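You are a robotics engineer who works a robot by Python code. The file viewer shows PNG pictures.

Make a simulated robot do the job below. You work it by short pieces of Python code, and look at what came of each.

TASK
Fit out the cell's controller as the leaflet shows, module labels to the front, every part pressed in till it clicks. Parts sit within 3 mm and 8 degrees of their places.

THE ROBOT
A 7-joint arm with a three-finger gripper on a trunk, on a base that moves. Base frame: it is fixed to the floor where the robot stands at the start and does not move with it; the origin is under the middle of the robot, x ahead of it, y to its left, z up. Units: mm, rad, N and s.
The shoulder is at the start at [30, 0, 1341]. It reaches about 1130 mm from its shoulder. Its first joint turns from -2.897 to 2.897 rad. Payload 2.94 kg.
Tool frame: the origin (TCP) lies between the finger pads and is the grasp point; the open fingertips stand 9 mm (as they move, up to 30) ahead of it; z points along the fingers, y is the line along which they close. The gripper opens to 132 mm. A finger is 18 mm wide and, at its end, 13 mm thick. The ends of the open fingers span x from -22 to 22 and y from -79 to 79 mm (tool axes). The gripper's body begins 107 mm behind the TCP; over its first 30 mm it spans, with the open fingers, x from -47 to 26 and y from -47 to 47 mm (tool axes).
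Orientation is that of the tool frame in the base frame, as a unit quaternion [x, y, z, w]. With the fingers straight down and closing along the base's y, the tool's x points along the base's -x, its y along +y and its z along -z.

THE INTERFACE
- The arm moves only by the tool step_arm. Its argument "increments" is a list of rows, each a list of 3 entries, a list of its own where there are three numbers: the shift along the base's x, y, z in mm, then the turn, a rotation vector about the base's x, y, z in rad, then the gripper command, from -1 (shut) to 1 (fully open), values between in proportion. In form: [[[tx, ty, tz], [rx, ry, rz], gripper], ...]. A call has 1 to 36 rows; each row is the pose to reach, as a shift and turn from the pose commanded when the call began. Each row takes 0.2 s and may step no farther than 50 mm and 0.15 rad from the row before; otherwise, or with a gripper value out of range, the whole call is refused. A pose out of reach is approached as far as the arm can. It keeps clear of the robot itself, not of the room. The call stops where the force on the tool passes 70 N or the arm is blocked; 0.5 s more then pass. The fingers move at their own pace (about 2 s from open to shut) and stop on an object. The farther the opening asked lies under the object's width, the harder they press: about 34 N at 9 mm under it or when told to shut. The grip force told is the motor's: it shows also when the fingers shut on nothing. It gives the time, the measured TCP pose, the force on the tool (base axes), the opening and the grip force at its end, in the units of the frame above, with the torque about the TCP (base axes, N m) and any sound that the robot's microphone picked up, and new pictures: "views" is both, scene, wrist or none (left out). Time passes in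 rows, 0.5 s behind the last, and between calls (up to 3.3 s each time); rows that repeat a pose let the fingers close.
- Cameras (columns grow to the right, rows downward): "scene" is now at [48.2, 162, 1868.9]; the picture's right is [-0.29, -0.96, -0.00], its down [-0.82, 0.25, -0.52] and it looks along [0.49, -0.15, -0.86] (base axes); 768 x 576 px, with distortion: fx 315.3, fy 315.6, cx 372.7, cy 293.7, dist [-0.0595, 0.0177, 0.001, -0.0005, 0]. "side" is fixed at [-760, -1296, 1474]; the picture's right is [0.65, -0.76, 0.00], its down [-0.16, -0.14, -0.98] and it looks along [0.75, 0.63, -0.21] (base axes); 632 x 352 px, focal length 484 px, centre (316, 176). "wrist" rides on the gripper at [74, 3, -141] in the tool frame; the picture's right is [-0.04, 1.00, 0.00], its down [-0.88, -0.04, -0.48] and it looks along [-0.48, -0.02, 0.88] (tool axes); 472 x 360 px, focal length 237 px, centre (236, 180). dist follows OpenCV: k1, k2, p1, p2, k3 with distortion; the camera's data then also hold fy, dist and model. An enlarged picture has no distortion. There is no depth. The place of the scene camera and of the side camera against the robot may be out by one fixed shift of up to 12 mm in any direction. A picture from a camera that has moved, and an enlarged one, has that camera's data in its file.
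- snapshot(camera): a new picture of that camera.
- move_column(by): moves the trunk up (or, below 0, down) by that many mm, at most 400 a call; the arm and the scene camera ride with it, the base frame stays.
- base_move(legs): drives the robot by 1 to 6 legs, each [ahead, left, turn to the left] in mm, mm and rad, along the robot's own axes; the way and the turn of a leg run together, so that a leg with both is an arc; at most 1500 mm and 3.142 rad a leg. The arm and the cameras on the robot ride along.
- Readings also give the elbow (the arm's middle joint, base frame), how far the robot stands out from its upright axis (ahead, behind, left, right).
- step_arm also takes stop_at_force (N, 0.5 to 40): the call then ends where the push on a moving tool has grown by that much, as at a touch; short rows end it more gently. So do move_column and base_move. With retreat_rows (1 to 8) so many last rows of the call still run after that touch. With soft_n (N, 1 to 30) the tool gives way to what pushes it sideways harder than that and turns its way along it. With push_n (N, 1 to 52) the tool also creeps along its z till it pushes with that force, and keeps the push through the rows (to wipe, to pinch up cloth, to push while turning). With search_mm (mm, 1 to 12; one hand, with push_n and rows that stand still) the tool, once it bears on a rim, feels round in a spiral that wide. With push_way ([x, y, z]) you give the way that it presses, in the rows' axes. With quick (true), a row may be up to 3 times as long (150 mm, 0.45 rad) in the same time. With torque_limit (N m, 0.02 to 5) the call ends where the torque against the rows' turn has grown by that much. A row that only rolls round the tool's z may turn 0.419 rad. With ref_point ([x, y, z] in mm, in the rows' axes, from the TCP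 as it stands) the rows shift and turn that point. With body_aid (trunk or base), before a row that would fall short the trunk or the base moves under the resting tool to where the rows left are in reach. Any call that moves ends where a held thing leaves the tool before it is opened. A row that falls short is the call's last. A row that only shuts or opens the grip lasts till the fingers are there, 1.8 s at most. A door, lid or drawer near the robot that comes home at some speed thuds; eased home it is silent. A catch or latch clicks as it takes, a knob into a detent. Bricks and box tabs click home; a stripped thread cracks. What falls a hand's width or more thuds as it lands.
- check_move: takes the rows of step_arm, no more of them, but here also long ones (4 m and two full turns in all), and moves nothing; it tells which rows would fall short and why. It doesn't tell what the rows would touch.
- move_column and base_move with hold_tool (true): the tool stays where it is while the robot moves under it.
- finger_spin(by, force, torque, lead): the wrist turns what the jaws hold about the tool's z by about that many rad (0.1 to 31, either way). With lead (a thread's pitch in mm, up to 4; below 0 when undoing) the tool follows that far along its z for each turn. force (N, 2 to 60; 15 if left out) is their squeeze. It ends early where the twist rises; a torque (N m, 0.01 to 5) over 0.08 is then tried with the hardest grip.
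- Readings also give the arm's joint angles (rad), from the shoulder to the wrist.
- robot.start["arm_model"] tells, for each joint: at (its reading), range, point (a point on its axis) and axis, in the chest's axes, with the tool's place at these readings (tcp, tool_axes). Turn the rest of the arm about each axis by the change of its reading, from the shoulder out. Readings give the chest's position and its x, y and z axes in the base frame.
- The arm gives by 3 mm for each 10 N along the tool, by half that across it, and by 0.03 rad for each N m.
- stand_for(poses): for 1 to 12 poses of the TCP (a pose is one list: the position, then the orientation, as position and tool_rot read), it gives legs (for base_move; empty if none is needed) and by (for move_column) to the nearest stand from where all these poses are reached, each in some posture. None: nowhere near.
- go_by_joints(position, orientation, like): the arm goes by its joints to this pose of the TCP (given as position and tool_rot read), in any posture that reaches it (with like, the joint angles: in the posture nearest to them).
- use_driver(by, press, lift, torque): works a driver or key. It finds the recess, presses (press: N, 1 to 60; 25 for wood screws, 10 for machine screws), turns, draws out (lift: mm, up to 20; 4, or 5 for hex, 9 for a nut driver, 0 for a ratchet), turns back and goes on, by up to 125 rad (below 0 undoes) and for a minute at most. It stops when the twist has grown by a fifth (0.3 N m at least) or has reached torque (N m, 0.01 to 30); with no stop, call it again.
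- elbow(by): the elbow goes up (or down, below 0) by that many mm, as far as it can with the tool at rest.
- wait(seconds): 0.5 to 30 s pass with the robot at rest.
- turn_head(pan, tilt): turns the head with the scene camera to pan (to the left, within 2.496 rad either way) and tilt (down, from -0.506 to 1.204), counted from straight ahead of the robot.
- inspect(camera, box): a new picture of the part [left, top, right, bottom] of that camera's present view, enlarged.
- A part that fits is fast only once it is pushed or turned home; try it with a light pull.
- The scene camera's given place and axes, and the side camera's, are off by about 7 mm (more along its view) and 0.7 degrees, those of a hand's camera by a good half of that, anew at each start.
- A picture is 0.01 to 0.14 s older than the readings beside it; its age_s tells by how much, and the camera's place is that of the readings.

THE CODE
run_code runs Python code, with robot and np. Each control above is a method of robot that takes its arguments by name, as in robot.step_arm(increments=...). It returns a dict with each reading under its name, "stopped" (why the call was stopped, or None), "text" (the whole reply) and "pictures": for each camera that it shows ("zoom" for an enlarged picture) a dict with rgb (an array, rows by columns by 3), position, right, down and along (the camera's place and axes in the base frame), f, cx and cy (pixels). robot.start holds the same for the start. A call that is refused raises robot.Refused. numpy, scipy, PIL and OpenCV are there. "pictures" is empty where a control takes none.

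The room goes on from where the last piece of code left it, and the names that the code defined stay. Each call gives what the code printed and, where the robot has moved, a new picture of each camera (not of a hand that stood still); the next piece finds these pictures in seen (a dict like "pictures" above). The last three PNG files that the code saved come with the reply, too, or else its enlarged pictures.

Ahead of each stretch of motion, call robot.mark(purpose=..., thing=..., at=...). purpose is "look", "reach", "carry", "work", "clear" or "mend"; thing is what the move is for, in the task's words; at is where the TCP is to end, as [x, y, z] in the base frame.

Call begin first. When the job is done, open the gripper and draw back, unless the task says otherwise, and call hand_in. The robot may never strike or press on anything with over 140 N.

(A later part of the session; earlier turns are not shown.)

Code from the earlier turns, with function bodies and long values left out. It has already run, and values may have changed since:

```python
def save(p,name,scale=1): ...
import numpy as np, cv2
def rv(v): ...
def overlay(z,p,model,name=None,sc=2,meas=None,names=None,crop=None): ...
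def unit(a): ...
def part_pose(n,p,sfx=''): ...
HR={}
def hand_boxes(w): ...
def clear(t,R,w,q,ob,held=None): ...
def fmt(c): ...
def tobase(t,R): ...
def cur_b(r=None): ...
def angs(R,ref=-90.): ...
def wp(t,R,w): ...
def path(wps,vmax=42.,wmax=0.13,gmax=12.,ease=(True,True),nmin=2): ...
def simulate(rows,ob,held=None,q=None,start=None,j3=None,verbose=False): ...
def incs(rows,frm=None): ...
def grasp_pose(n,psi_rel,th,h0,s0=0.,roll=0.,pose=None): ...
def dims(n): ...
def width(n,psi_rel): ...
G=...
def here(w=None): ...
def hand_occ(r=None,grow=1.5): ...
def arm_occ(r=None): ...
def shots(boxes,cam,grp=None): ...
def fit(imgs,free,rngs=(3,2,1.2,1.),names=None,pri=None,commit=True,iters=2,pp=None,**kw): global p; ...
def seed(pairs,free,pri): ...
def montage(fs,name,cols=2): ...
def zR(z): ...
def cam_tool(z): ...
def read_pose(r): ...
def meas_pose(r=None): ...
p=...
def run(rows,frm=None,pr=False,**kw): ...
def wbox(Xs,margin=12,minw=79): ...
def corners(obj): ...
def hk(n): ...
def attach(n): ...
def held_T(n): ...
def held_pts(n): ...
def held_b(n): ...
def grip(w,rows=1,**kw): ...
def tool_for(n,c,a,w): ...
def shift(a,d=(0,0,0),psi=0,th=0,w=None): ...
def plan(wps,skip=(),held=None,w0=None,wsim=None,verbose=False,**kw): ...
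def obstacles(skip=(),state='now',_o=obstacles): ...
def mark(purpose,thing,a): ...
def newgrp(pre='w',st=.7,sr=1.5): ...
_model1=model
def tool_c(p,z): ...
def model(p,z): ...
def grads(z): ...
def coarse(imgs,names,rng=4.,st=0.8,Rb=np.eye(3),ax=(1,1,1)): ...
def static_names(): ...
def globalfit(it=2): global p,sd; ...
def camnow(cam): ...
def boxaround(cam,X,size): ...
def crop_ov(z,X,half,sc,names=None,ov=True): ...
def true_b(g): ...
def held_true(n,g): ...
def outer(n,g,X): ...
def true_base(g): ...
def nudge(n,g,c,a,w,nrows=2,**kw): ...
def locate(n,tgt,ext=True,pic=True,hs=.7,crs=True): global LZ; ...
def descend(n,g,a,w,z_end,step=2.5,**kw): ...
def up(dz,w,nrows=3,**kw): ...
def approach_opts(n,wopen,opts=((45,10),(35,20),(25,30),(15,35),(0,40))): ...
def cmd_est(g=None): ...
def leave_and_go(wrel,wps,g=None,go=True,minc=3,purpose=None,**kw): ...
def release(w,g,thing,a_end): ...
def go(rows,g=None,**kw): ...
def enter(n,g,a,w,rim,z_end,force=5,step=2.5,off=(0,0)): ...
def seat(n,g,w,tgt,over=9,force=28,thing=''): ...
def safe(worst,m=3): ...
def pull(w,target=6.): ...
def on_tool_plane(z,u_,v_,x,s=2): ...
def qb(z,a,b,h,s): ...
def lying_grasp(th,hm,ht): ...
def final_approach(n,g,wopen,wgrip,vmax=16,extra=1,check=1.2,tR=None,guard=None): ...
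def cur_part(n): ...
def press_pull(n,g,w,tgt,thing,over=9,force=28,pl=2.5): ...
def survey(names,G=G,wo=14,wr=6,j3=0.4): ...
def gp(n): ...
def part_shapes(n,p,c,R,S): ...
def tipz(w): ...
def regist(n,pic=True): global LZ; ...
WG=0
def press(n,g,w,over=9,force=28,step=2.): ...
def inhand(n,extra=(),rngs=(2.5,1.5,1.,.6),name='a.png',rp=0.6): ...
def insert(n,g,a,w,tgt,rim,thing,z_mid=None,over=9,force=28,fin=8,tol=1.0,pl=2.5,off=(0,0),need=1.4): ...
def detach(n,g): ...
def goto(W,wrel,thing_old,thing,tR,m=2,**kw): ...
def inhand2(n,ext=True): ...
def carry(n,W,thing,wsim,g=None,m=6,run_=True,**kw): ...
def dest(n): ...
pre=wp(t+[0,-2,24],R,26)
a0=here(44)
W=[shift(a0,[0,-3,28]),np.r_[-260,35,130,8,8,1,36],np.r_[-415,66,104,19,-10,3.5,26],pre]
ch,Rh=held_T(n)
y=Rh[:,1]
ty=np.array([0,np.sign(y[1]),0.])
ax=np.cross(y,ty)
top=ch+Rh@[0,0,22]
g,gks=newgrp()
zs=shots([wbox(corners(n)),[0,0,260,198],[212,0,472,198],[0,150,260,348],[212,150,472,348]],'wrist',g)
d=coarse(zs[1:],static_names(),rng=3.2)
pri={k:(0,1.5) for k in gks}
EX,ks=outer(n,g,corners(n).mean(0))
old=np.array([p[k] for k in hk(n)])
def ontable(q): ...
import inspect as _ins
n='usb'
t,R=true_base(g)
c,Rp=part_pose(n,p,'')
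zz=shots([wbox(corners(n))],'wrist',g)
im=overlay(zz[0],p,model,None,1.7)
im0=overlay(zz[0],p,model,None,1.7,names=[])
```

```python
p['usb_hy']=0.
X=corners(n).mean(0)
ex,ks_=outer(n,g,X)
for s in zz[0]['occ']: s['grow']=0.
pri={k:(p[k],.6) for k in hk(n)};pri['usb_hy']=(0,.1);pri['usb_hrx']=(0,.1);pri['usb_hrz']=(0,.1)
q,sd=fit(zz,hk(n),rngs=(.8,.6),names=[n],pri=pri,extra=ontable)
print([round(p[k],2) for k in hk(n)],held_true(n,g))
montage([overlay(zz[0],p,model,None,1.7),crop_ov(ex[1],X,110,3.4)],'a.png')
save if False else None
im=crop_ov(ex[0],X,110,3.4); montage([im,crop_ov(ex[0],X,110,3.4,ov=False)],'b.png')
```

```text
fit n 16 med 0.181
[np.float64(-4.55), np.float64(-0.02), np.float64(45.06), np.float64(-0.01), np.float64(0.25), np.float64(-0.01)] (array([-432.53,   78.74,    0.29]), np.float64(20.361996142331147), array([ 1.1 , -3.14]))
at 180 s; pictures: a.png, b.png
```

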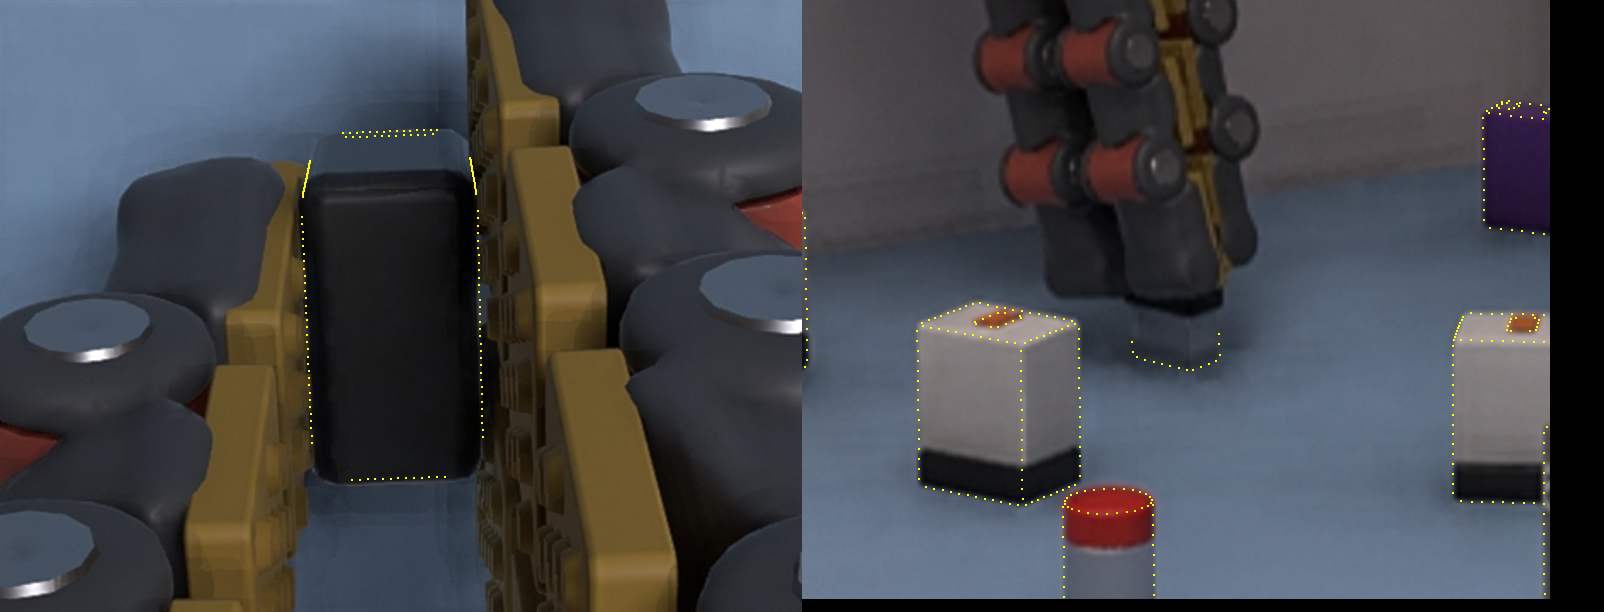

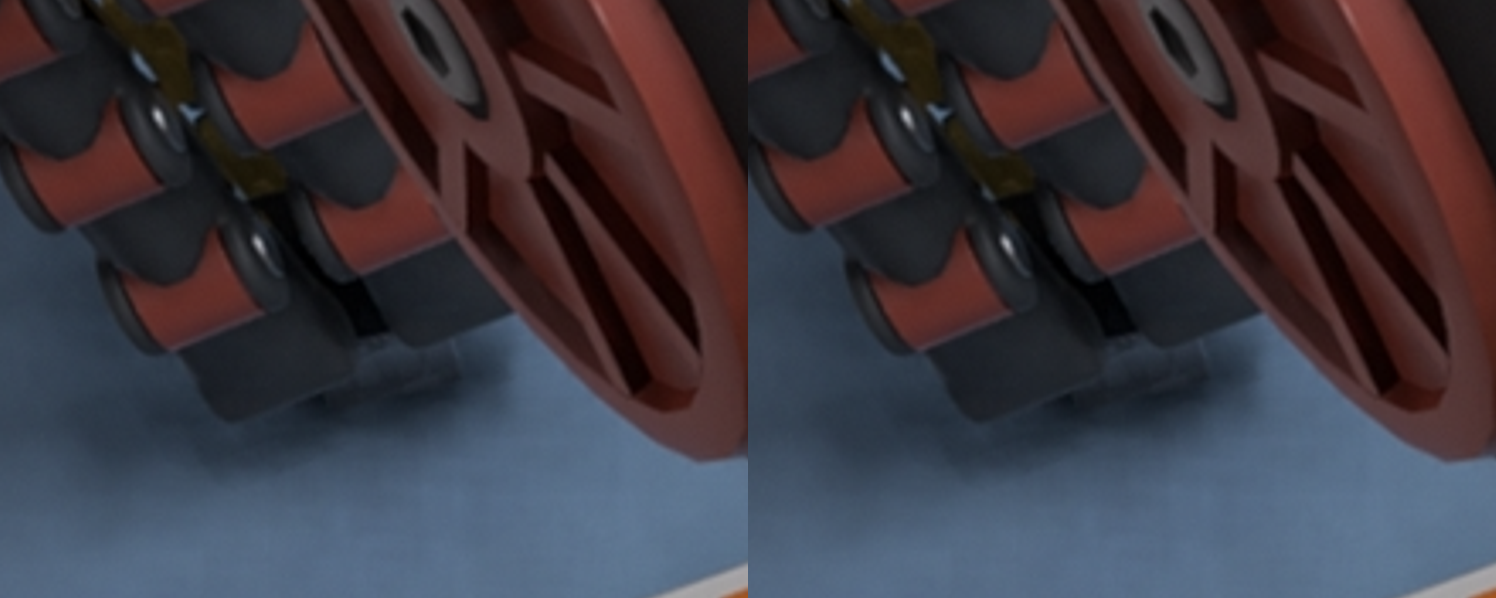

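```python
print(G['usb'],{k:(round(p[k+'_u'],1),round(p[k+'_v'],1)) for k in['m1','m2','m3','m4','m5','us','ls']})
c0,a0,_=held_true(n,g);D=dest(n);rim=8.8
W=[tool_for(n,c0+[3,-4,28],a0,WG),tool_for(n,[-385,45,62],a0*.8,WG),tool_for(n,[-250,-15,75],8,WG),tool_for(n,[-60,-30,75],2,WG),tool_for(n,[90,-5,62],0,WG),tool_for(n,D+[0,-1,rim+24],0,WG),tool_for(n,D+[0,0,rim+5.5],0,WG)]
print(np.array(W))
carry(n,W,'black connector',12,g,run_=False)
a=tool_for(n,D,0,WG);a[6]=12
rows,worst=plan(W+[a],held=None,w0=WG,wsim=12)
```

```text
(0, -12, 16.5, 0, 0, 3.5) {'m1': (np.float64(-130.0), np.float64(44.9)), 'm2': (np.float64(-83.9), np.float64(45.0)), 'm3': (np.float64(-37.9), np.float64(45.1)), 'm4': (np.float64(8.1), np.float64(45.1)), 'm5': (np.float64(54.1), np.float64(45.2)), 'us': (np.float64(130.4), np.float64(28.3)), 'ls': (np.float64(105.2), np.float64(66.3))}
[[-434.15   73.     73.31   20.36  -12.03    0.01    0.  ]
 [-389.73   43.59  107.02   16.28  -12.03    0.01    0.  ]
 [-254.89  -15.72  120.02    7.99  -12.03    0.01    0.  ]
 [ -64.93  -30.2   120.02    1.99  -12.03    0.01    0.  ]
 [  85.06   -5.03  107.02   -0.01  -12.03    0.01    0.  ]
 [ 125.49   27.24   89.82   -0.01  -12.03    0.01    0.  ]
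 [ 125.49   28.24   71.32   -0.01  -12.03    0.01    0.  ]]
19 rows tip:11(yellow@15) fing:20(g5@15) body:48(lwall@0) cam:38(shelf@2) wrist:11(shelf@1) arm:38(shelf@1) held:5(table@0) | q end [ 0.47  0.    0.48  1.63 -0.24  1.01 -1.6 ] max dq 0.1 minJ6 1.01
mid tip:11(yellow@13) fing:20(g5@13) body:54(shelf@1) cam:38(shelf@0) wrist:29(shelf@0) arm:58(shelf@0) held:20(yellow@13)
20 rows tip:4(us@19) fing:19(g5@15) body:48(lwall@0) cam:38(shelf@2) wrist:11(shelf@1) arm:38(shelf@1) | q end [ 0.47  0.01  0.5   1.63 -0.24  0.98 -1.59] max dq 0.1 minJ6 0.98
at 180 s; pictures: none, as the robot has not moved
```

```python
W=[tool_for(n,c0+[5,-10,25],a0,WG),tool_for(n,[-385,40,60],a0*.8,WG),tool_for(n,[-250,-18,72],8,WG),tool_for(n,[-60,-32,72],2,WG),tool_for(n,[92,-14,60],0,WG),tool_for(n,D+[0,-2,rim+23],0,WG),tool_for(n,D+[0,0,rim+5.5],0,WG)]
r=carry(n,W,'black connector',12,g)
if not r['stopped']: g=locate(n,'us',hs=.25)
```

```text
19 rows tip:15(table@0) fing:27(g5@15) body:49(lwall@0) cam:43(shelf@2) wrist:18(shelf@1) arm:44(shelf@0) held:5(table@0) | q end [ 0.47  0.    0.48  1.63 -0.24  1.01 -1.6 ] max dq 0.1 minJ6 1.01
mid tip:17(yellow@13) fing:27(g5@13) body:59(shelf@1) cam:43(shelf@0) wrist:35(shelf@0) held:28(yellow@13)
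stopped: None | t 184.7 | err [1.81 0.4  1.19] rot [0.25 0.15 0.04] vs cmd [ -1.55  -2.38 -75.14] read-cam [-0.12  0.99 -1.41] 
   F [ 0.57 -0.76 -1.  ] M [-0.01  0.04  0.02] | w 11.9 34.3 | q [0.466, -0.007, 0.475, 1.642, -0.241, 1.007, -1.593] 
fit n 424 med 0.206
fit n 5224 med 0.183
grp [ 0.22  0.46 -0.96 -0.21  1.14 -1.08] slip [-0.13  0.03  0.05  0.01  0.07 -0.01] 
  part-dest [ 1.19  0.47 14.43] yaw -0.02 tilt [ 0.05 -0.19]
at 185 s; pictures: scene, wrist, side, a.png
```

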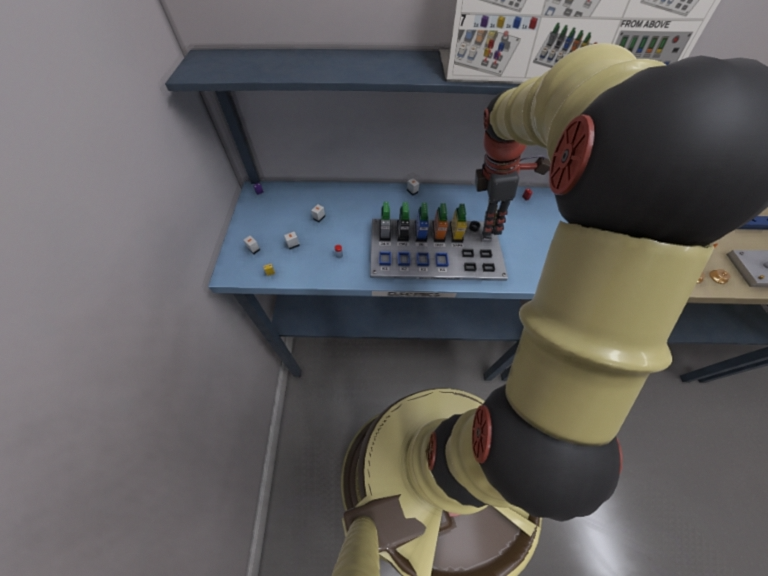

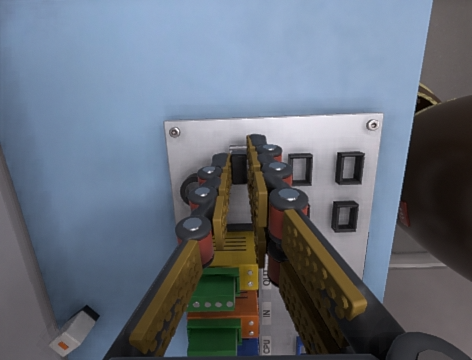

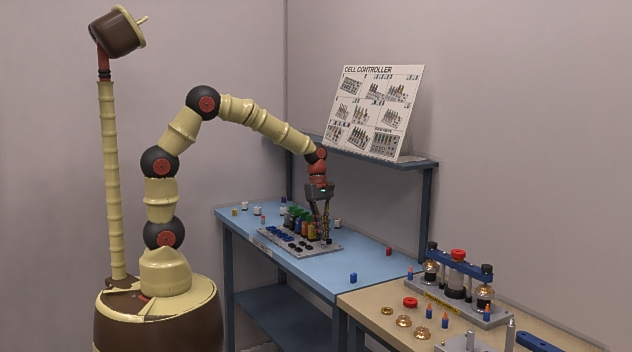

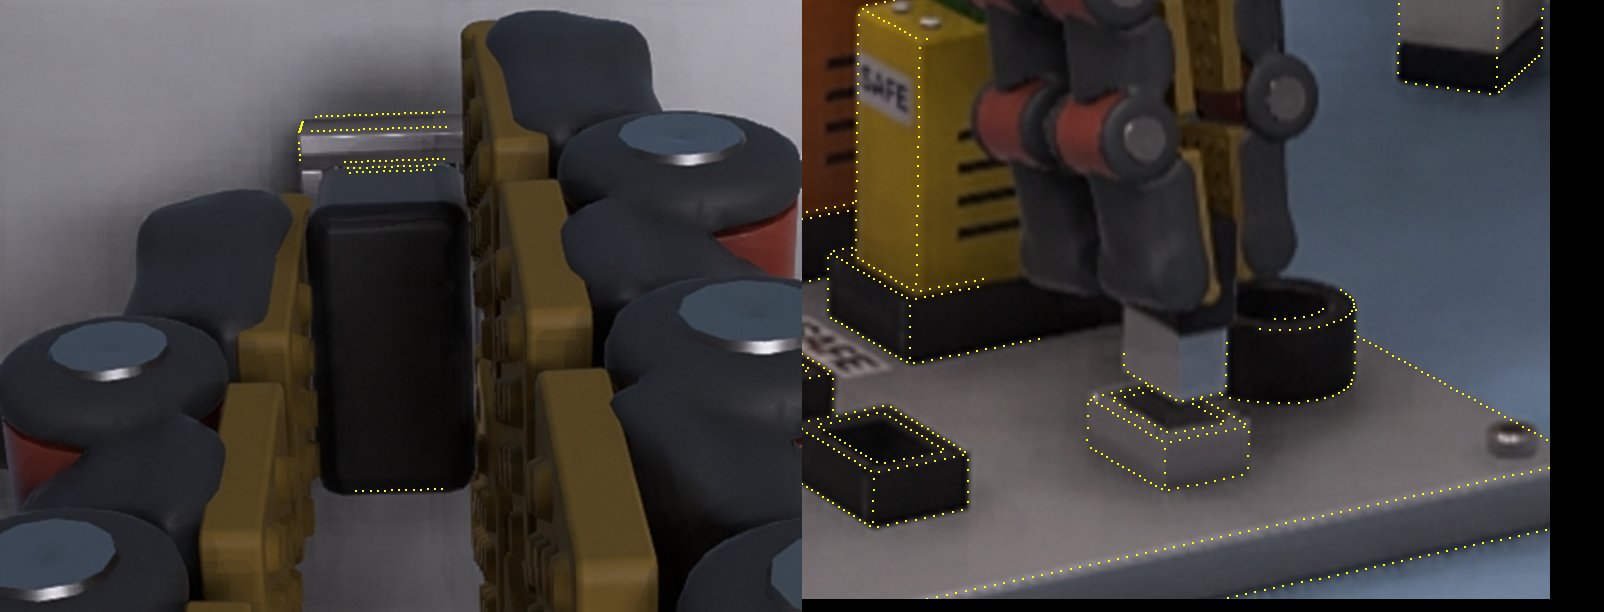

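```python
locate.__defaults__=(True,True,.35,True)
g,ok=insert(n,g,0,WG,'us',8.8,'black connector',z_mid=rim-4.5,over=8,force=22,need=0.9,pl=3);print(ok)
```

```text
stopped: None | t 186.0 | err [2.08 0.44 1.55] rot [0.16 0.   0.  ] vs cmd [  0.12  -1.99 -74.57] read-cam [-1.16 -0.76 -1.64] 
   F [-0.98 -0.22  4.4 ] M [0.01 0.03 0.  ] | w 11.9 33.1 | q [0.463, -0.002, 0.483, 1.646, -0.244, 0.99, -1.587] 
fit n 435 med 0.235
fit n 4992 med 0.181
grp [ 0.56  2.12  0.4  -0.05 -0.07 -0.13] slip [-0.01  0.02 -0.04  0.    0.05  0.  ] 
  part-dest [-0.12  0.44  6.28] yaw -0.0 tilt [-0.04 -0.17]
press -12.4 [ 0.   -0.44] None t 187.6 moved -4.1 F [-0.6  -0.41 15.3 ] M [-0.   -0.06  0.  ] w 11.9 34.0 HEARD snap
fit n 438 med 0.217
fit n 4970 med 0.186
grp [-0.83  0.94 -0.46 -0.74  0.33 -0.05] slip [ 0.05 -0.   -0.02 -0.    0.04  0.01] 
  part-dest [-0.08  0.4   0.3 ] yaw 0.11 tilt [-0.31 -0.16]
up 11 None t 188.4 moved 0.4 F [ 0.17  2.37 -5.7 ] M [0.17 0.07 0.01] w 11.9 33.9 
fit n 429 med 0.245
fit n 4932 med 0.195
grp [-0.49  0.71  0.26 -0.74  0.28  0.39] slip [ 0.03 -0.   -0.02 -0.    0.04  0.  ] 
  part-dest [-0.07  0.32  0.52] yaw 0.1 tilt [-0.08  0.12]
True
at 188 s; pictures: scene, wrist, side, a.png
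```

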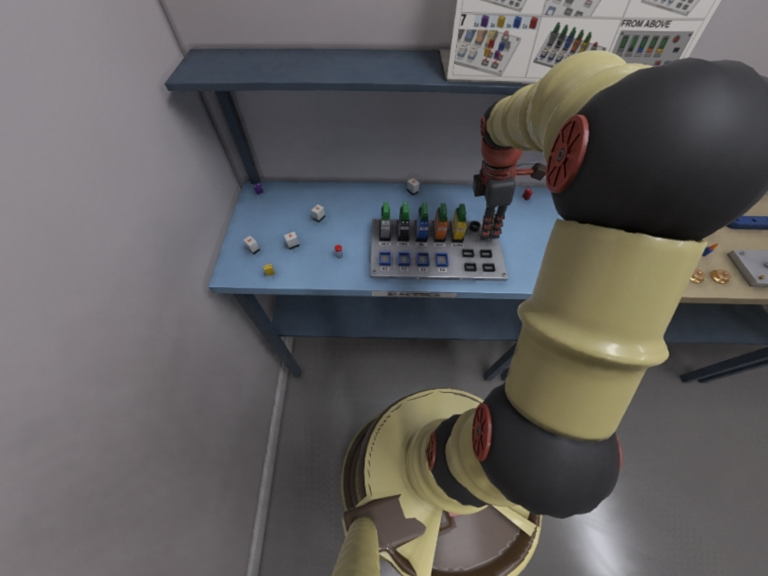

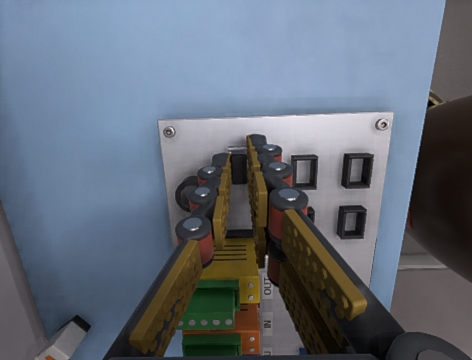

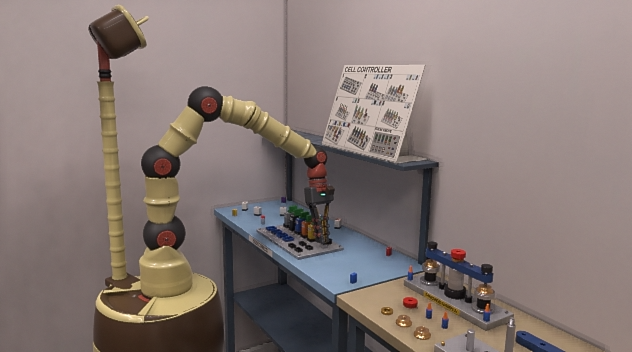

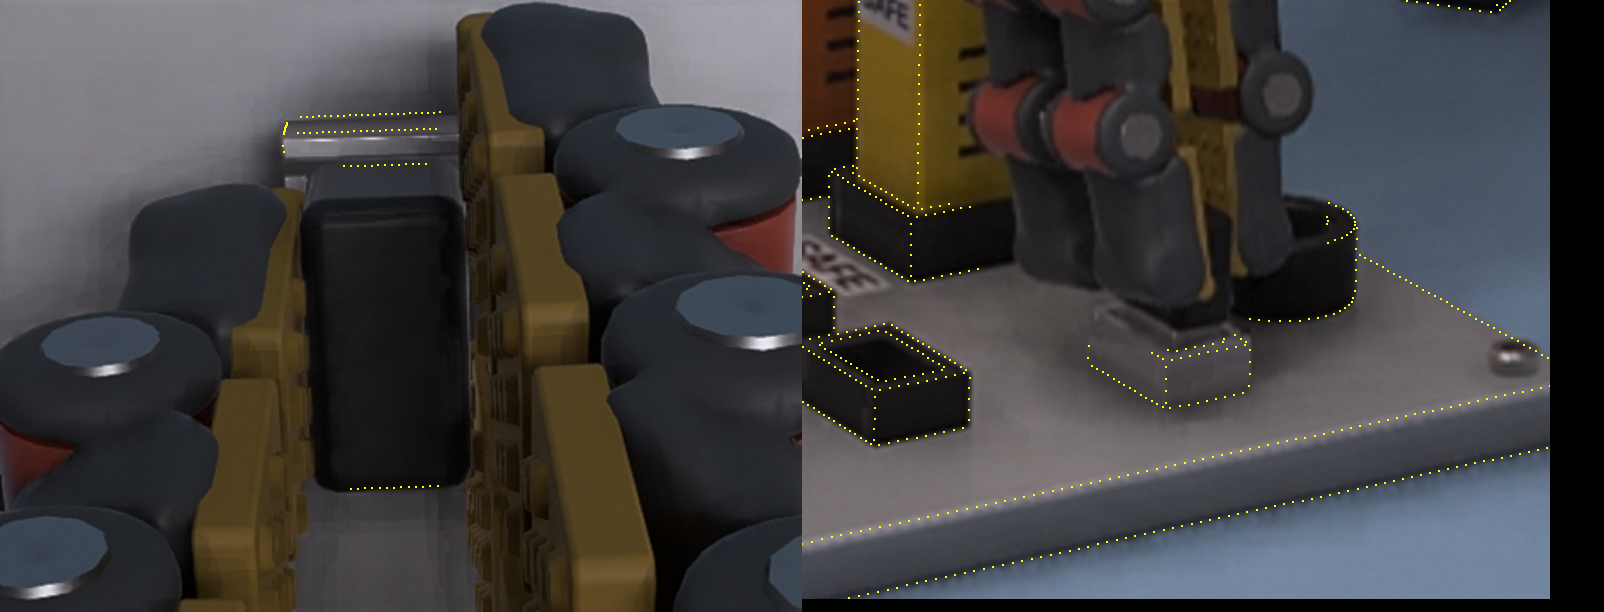

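```python
detach(n,g);n='lamp'
for th in(0,3,5,6,8):
    survey([n],{**G,n:(-90,th,18.5,0,0)})
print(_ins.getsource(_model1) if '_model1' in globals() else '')
print(hand_boxes(18))
```

```text
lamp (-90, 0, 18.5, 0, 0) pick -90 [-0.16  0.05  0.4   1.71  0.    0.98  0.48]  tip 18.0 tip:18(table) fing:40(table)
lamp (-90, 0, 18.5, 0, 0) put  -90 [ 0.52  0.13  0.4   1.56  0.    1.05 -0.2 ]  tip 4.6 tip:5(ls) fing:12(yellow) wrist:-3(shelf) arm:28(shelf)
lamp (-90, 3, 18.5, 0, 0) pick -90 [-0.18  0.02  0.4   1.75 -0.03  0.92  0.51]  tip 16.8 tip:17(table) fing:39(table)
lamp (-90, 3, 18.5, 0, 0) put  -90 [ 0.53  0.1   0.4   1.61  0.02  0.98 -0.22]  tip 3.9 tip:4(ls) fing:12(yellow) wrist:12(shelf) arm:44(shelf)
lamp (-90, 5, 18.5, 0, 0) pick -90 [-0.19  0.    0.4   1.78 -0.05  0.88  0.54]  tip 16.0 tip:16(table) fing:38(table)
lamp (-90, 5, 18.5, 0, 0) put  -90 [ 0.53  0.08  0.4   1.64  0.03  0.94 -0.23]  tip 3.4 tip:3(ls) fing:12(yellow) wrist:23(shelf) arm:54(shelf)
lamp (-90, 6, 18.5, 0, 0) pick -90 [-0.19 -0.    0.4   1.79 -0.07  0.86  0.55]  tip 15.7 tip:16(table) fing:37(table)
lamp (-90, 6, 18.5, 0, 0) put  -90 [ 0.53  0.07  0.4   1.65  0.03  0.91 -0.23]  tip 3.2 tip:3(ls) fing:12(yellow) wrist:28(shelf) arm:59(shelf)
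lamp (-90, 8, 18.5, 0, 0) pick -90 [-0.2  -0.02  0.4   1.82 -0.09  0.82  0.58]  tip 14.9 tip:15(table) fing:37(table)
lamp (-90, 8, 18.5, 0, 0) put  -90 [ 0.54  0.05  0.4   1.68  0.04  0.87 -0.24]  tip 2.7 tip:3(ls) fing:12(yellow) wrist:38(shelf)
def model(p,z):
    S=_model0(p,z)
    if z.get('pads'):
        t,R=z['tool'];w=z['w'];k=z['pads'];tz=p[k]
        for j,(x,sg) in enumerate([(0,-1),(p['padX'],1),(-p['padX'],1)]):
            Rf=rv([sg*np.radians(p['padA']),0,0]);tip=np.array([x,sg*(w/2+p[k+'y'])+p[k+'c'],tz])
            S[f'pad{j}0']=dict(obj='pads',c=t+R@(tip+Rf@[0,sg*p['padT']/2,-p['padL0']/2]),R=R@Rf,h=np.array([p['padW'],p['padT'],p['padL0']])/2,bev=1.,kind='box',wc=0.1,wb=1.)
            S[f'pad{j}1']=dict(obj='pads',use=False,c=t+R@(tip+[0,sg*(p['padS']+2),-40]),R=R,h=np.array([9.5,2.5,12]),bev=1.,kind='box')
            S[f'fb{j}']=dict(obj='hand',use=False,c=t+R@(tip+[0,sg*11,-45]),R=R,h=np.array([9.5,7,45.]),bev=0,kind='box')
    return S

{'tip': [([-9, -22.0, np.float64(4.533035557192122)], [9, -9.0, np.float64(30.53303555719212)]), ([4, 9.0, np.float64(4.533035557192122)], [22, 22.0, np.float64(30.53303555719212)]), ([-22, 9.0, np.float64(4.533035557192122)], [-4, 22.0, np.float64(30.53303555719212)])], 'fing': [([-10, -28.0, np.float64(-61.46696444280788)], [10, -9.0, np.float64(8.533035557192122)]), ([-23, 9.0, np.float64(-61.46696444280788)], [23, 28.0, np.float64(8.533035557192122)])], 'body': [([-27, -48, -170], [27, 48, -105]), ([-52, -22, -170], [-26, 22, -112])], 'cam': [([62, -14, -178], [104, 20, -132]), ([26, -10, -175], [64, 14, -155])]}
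at 188 s; pictures: none, as the robot has not moved
```

```python
G['lamp']=(-90,4,18.5,0,0);survey([n])
t,R=gp(n);d=np.r_[unit(angs(R)[0]),0];wrel=21;wopen=32
pre=wp(t+d*5+[0,0,24],R,wopen)
h=here(wrel);print(h,pre)
W=[shift(h,[0,-2,27]),np.array([95,-18,103,-14,-9,0,24]),np.array([-30,-45,108,-48,-2,0,28]),np.array([-180,-42,102,-80,3,0,wopen]),pre]
r=goto(W,wrel,'black connector','red lamp',(t,R))
g=regist(n)
```

```text
lamp (-90, 4, 18.5, 0, 0) pick -90 [-0.18  0.01  0.4   1.76 -0.04  0.9   0.52]  tip 16.4 tip:16(table) fing:38(table)
lamp (-90, 4, 18.5, 0, 0) put  -90 [ 0.53  0.09  0.4   1.62  0.02  0.96 -0.22]  tip 3.6 tip:4(ls) fing:12(yellow) wrist:17(shelf) arm:49(shelf)
[125.96  29.4   57.3    0.1  -11.87  -0.11  21.  ] [-243.66  -33.53   72.96  -90.      4.     -0.     32.  ]
16 rows tip:3(usb@1) fing:9(usb@0) wrist:33(shelf@0) | q end [-0.19 -0.07  0.5   1.68 -0.04  0.97  0.53] max dq 0.22 minJ6 0.97
mid tip:12(lamp@12) fing:30(yellow@2)
grip None 190.2 w 20.7 0.2 F [ 0.31 -0.32  0.  ] M [ 0.02 -0.02  0.03] 
stopped: None | t 193.9 | err [-1.47 -0.7   4.75] rot [-0.29 -0.14 -0.06] vs cmd [ -3.1   -2.47 -86.51] read-cam [0.54 0.43 0.3 ] 
   F [-0.44  0.38  0.5 ] M [ 0.03 -0.02  0.  ] | w 30.7 0.0 | q [-0.197, -0.073, 0.485, 1.684, -0.042, 0.986, 0.536] 
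fit n 95 med 0.08
fit n 2881 med 0.147
grp [-1.12  0.48  0.08 -1.3  -0.98  0.4 ] part moved [ 0.08 -0.09 -0.  ]
at 194 s; pictures: scene, wrist, side, a.png
```

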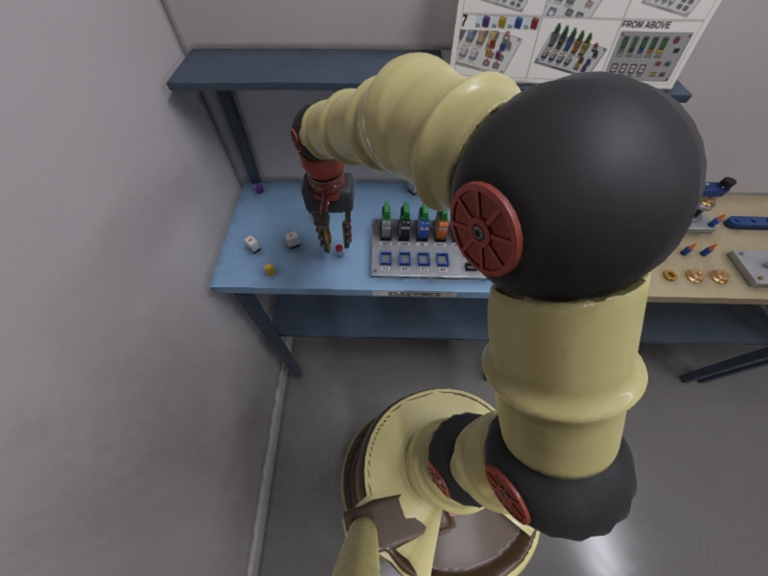

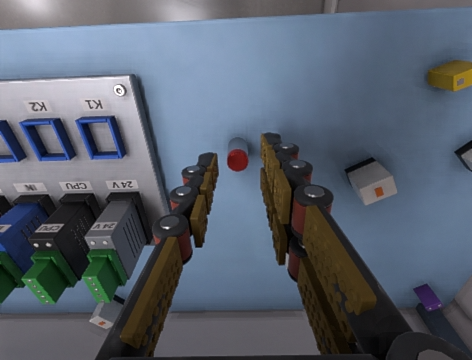

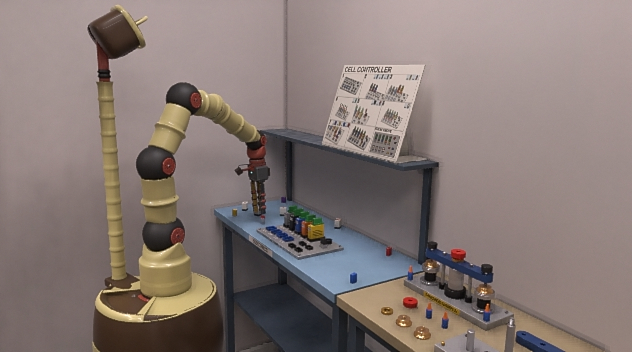

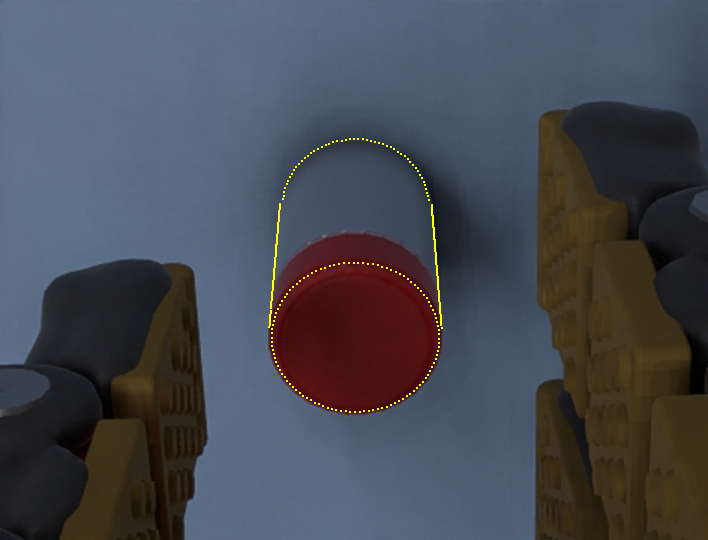

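```python
final_approach(n,g,wopen,WG,vmax=12)
g=inhand2(n)
X=corners(n).mean(0);ex,ks_=outer(n,g,X)
montage([crop_ov(ex[1],X,110,3.4),crop_ov(ex[0],X,110,3.4)],'b.png');print(held_true(n,g))
```

```text
final 5 tip:6(lamp@2) fing:9(lamp@4)
stopped: None | t 197.1 | err [ 1.57  2.13 -1.65] rot [-0.13  0.23 -0.14] vs cmd [ -1.54  -1.36 -87.96] read-cam [-0.97  0.27  0.7 ] 
   F [-0.51 -0.38 -0.2 ] M [-0.04  0.04 -0.02] | w 17.1 33.8 | q [-0.182, -0.049, 0.515, 1.691, -0.037, 0.918, 0.52] {'mean force': [0.13, 0.1, 0.35]}
fit n 47 med 0.078
in hand [ 1.71  0.26 46.6  -0.02  0.06  0.  ] change [ 0.53 -0.1  -0.74 -0.02  0.06  0.  ] sd [0.51 0.18 1.17 0.43 0.52 0.6 ] 
   bench (array([-242.46,  -25.04,    0.7 ]), np.float64(-7.610572689035748e-07), array([0.02, 0.06]))
fit n 2026 med 0.174
fit n 2037 med 0.14
grp [-0.81  1.05 -0.08 -0.56 -1.05  0.78] in hand [ 1.43  0.31 47.34] was [ 1.71  0.26 46.6 ] moved on bench [ 0.3  0.9 -0. ]
(array([-243.28,  -25.59,    0.  ]), np.float64(-5.566687962561523e-05), array([0., 0.]))
at 197 s; pictures: scene, wrist, side, a.png, b.png
```

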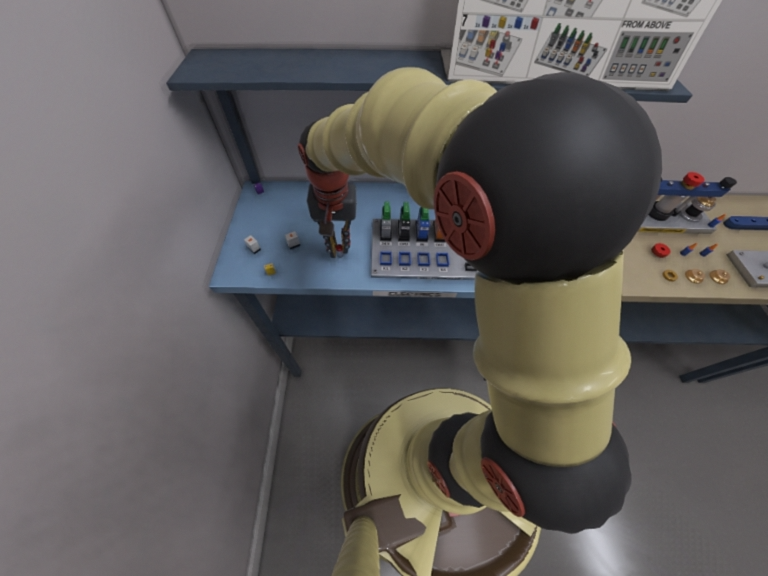

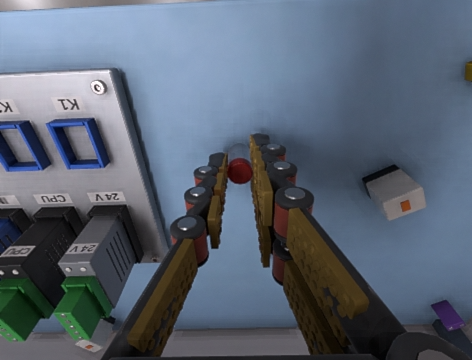

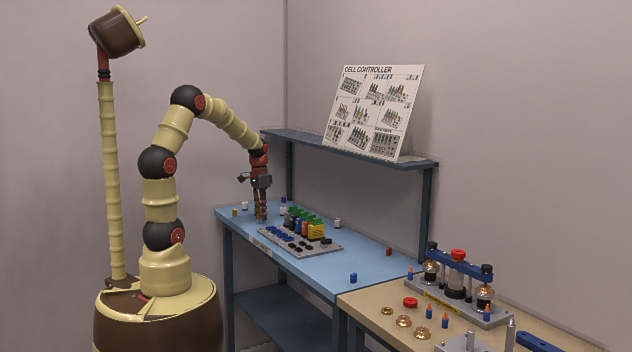

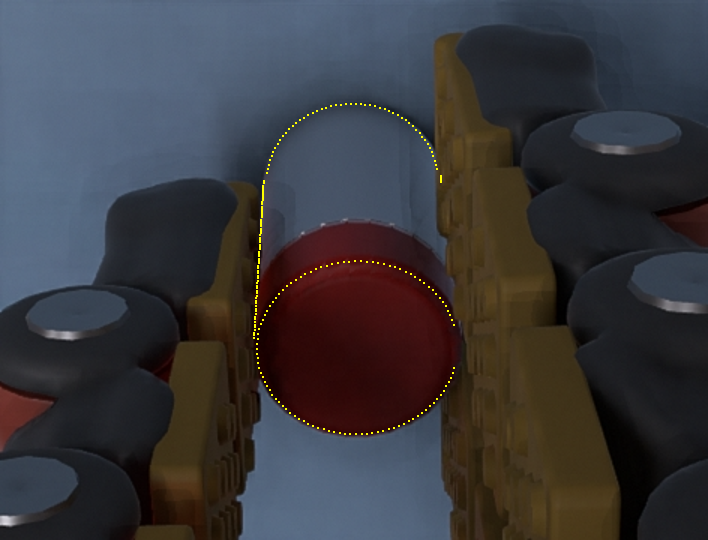

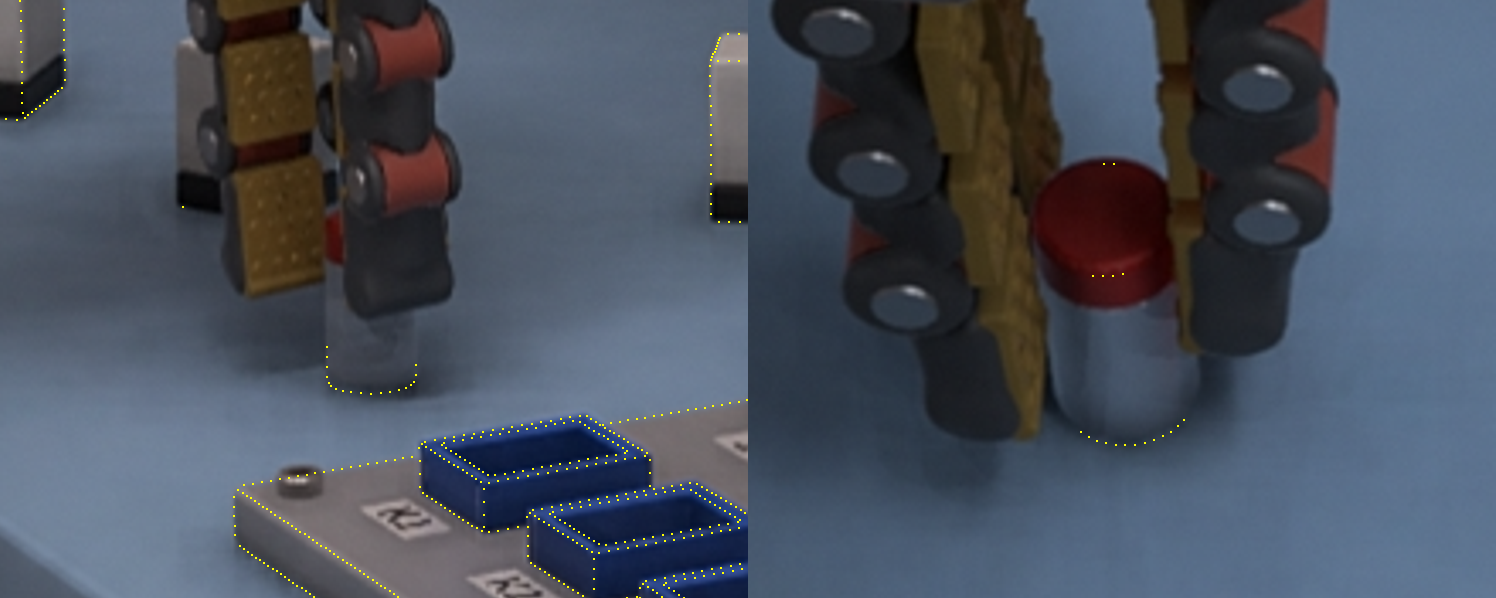

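```python
c0,a0,_=held_true(n,g);D=dest(n);rim=14.
W=[tool_for(n,c0+[4,-1,26],0,WG),tool_for(n,[-170,-32,52],0,WG),tool_for(n,[20,-36,58],0,WG),tool_for(n,[100,-8,60],0,WG),tool_for(n,[108,45,56],0,WG),tool_for(n,D+[1,-1,rim+17],0,WG),tool_for(n,D+[0,0,rim+5.5],0,WG)]
r=carry(n,W,'red lamp',17.2,g)
if not r['stopped']: g=locate(n,'ls',hs=.4)
```

```text
14 rows tip:11(yellow@10) fing:13(yellow@13) body:57(shelf@11) wrist:17(shelf@13) arm:50(shelf@13) held:5(table@0) | q end [ 0.53  0.05  0.46  1.55  0.03  1.01 -0.23] max dq 0.1 minJ6 0.94
mid tip:11(yellow@8) fing:19(g5@8) body:57(shelf@9) wrist:39(shelf@9) held:13(usb@9)
stopped: None | t 201.0 | err [-0.68  0.09 -0.65] rot [-0.03 -0.02  0.05] vs cmd [ -3.    -2.21 -88.59] read-cam [0.39 1.02 0.04] 
   F [-0.09  0.6  -0.4 ] M [-0.01 -0.    0.02] | w 17.1 34.3 | q [0.524, 0.042, 0.456, 1.567, 0.023, 1.009, -0.216] 
fit n 1961 med 0.181
fit n 7741 med 0.188
grp [-0.16 -0.64  0.78  1.93 -0.31 -1.25] slip [ 0.05 -0.05 -0.04  0.02  0.11 -0.  ] 
  part-dest [-0.2  -0.   19.63] yaw -0.02 tilt [0.07 0.16]
at 201 s; pictures: scene, wrist, side, a.png
```

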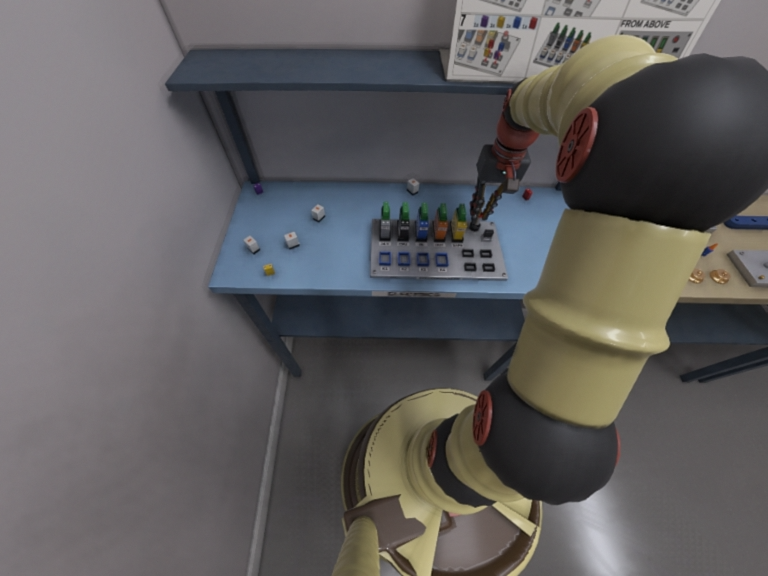

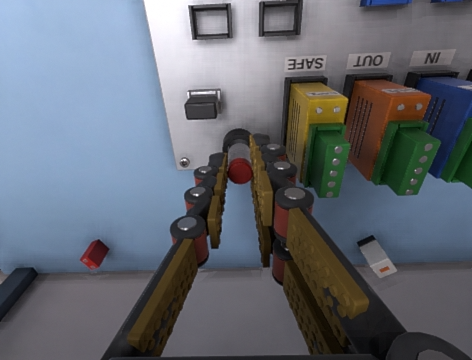

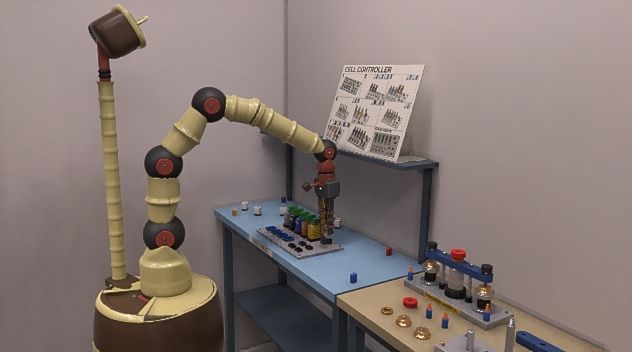

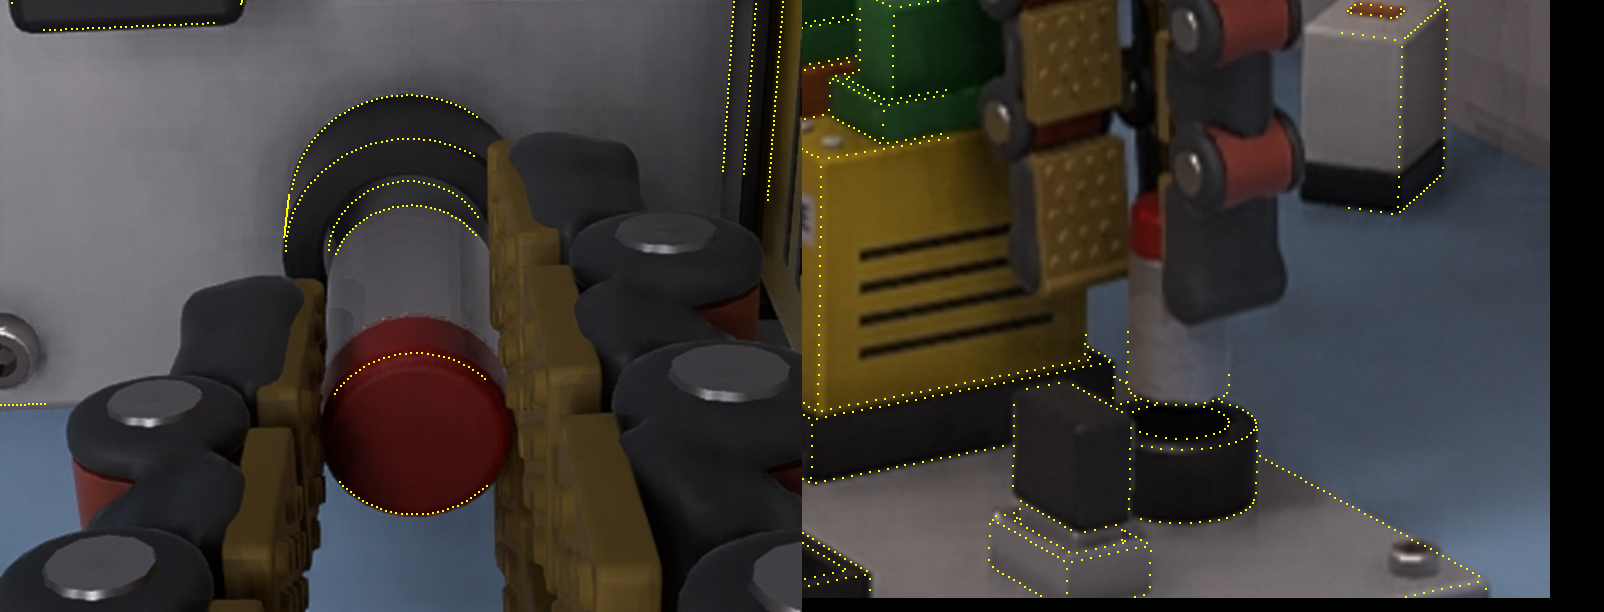

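```python
g,ok=insert(n,g,0,WG,'ls',14.,'red lamp',z_mid=rim-5,over=8,force=22,need=0.9,pl=3);print(ok)
```

```text
stopped: None | t 202.3 | err [1.32 0.65 1.4 ] rot [-0.13  0.07 -0.01] vs cmd [ -1.18  -1.56 -86.45] read-cam [-1.32 -0.27  0.02] 
   F [-0.82 -0.06  0.1 ] M [ 0.01  0.03 -0.01] | w 17.1 34.0 | q [0.525, 0.045, 0.466, 1.573, 0.024, 0.99, -0.22] 
fit n 1706 med 0.17
fit n 7259 med 0.176
grp [-0.09  0.95 -0.39  1.8   0.51  0.21] slip [-0.    0.05 -0.03  0.02  0.01 -0.  ] 
  part-dest [ 0.03 -0.03  9.95] yaw 0.0 tilt [0.15 0.2 ]
press -17.9 [-0.  0.] None t 204.5 moved -11.6 F [-0.93 -1.99 16.8 ] M [0.02 0.03 0.  ] w 17.1 33.8 HEARD snap
fit n 1432 med 0.179
fit n 6922 med 0.174
grp [ 0.64  0.88  0.04 -0.08 -0.01  0.29] slip [ 0.02  0.01  0.01  0.   -0.01 -0.  ] 
  part-dest [ 0.26  0.28 -0.52] yaw 0.02 tilt [-0.   -0.16]
up 11 None t 205.3 moved 0.1 F [-1.35  1.56 -4.8 ] M [0.11 0.02 0.  ] w 17.1 33.6 
fit n 1434 med 0.176
fit n 6908 med 0.183
grp [0.09 0.05 1.11 0.59 1.05 0.13] slip [ 0.01  0.   -0.   -0.   -0.01  0.  ] 
  part-dest [ 0.27  0.22 -0.45] yaw 0.01 tilt [0.11 0.17]
True
at 205 s; pictures: scene, wrist, side, a.png
```

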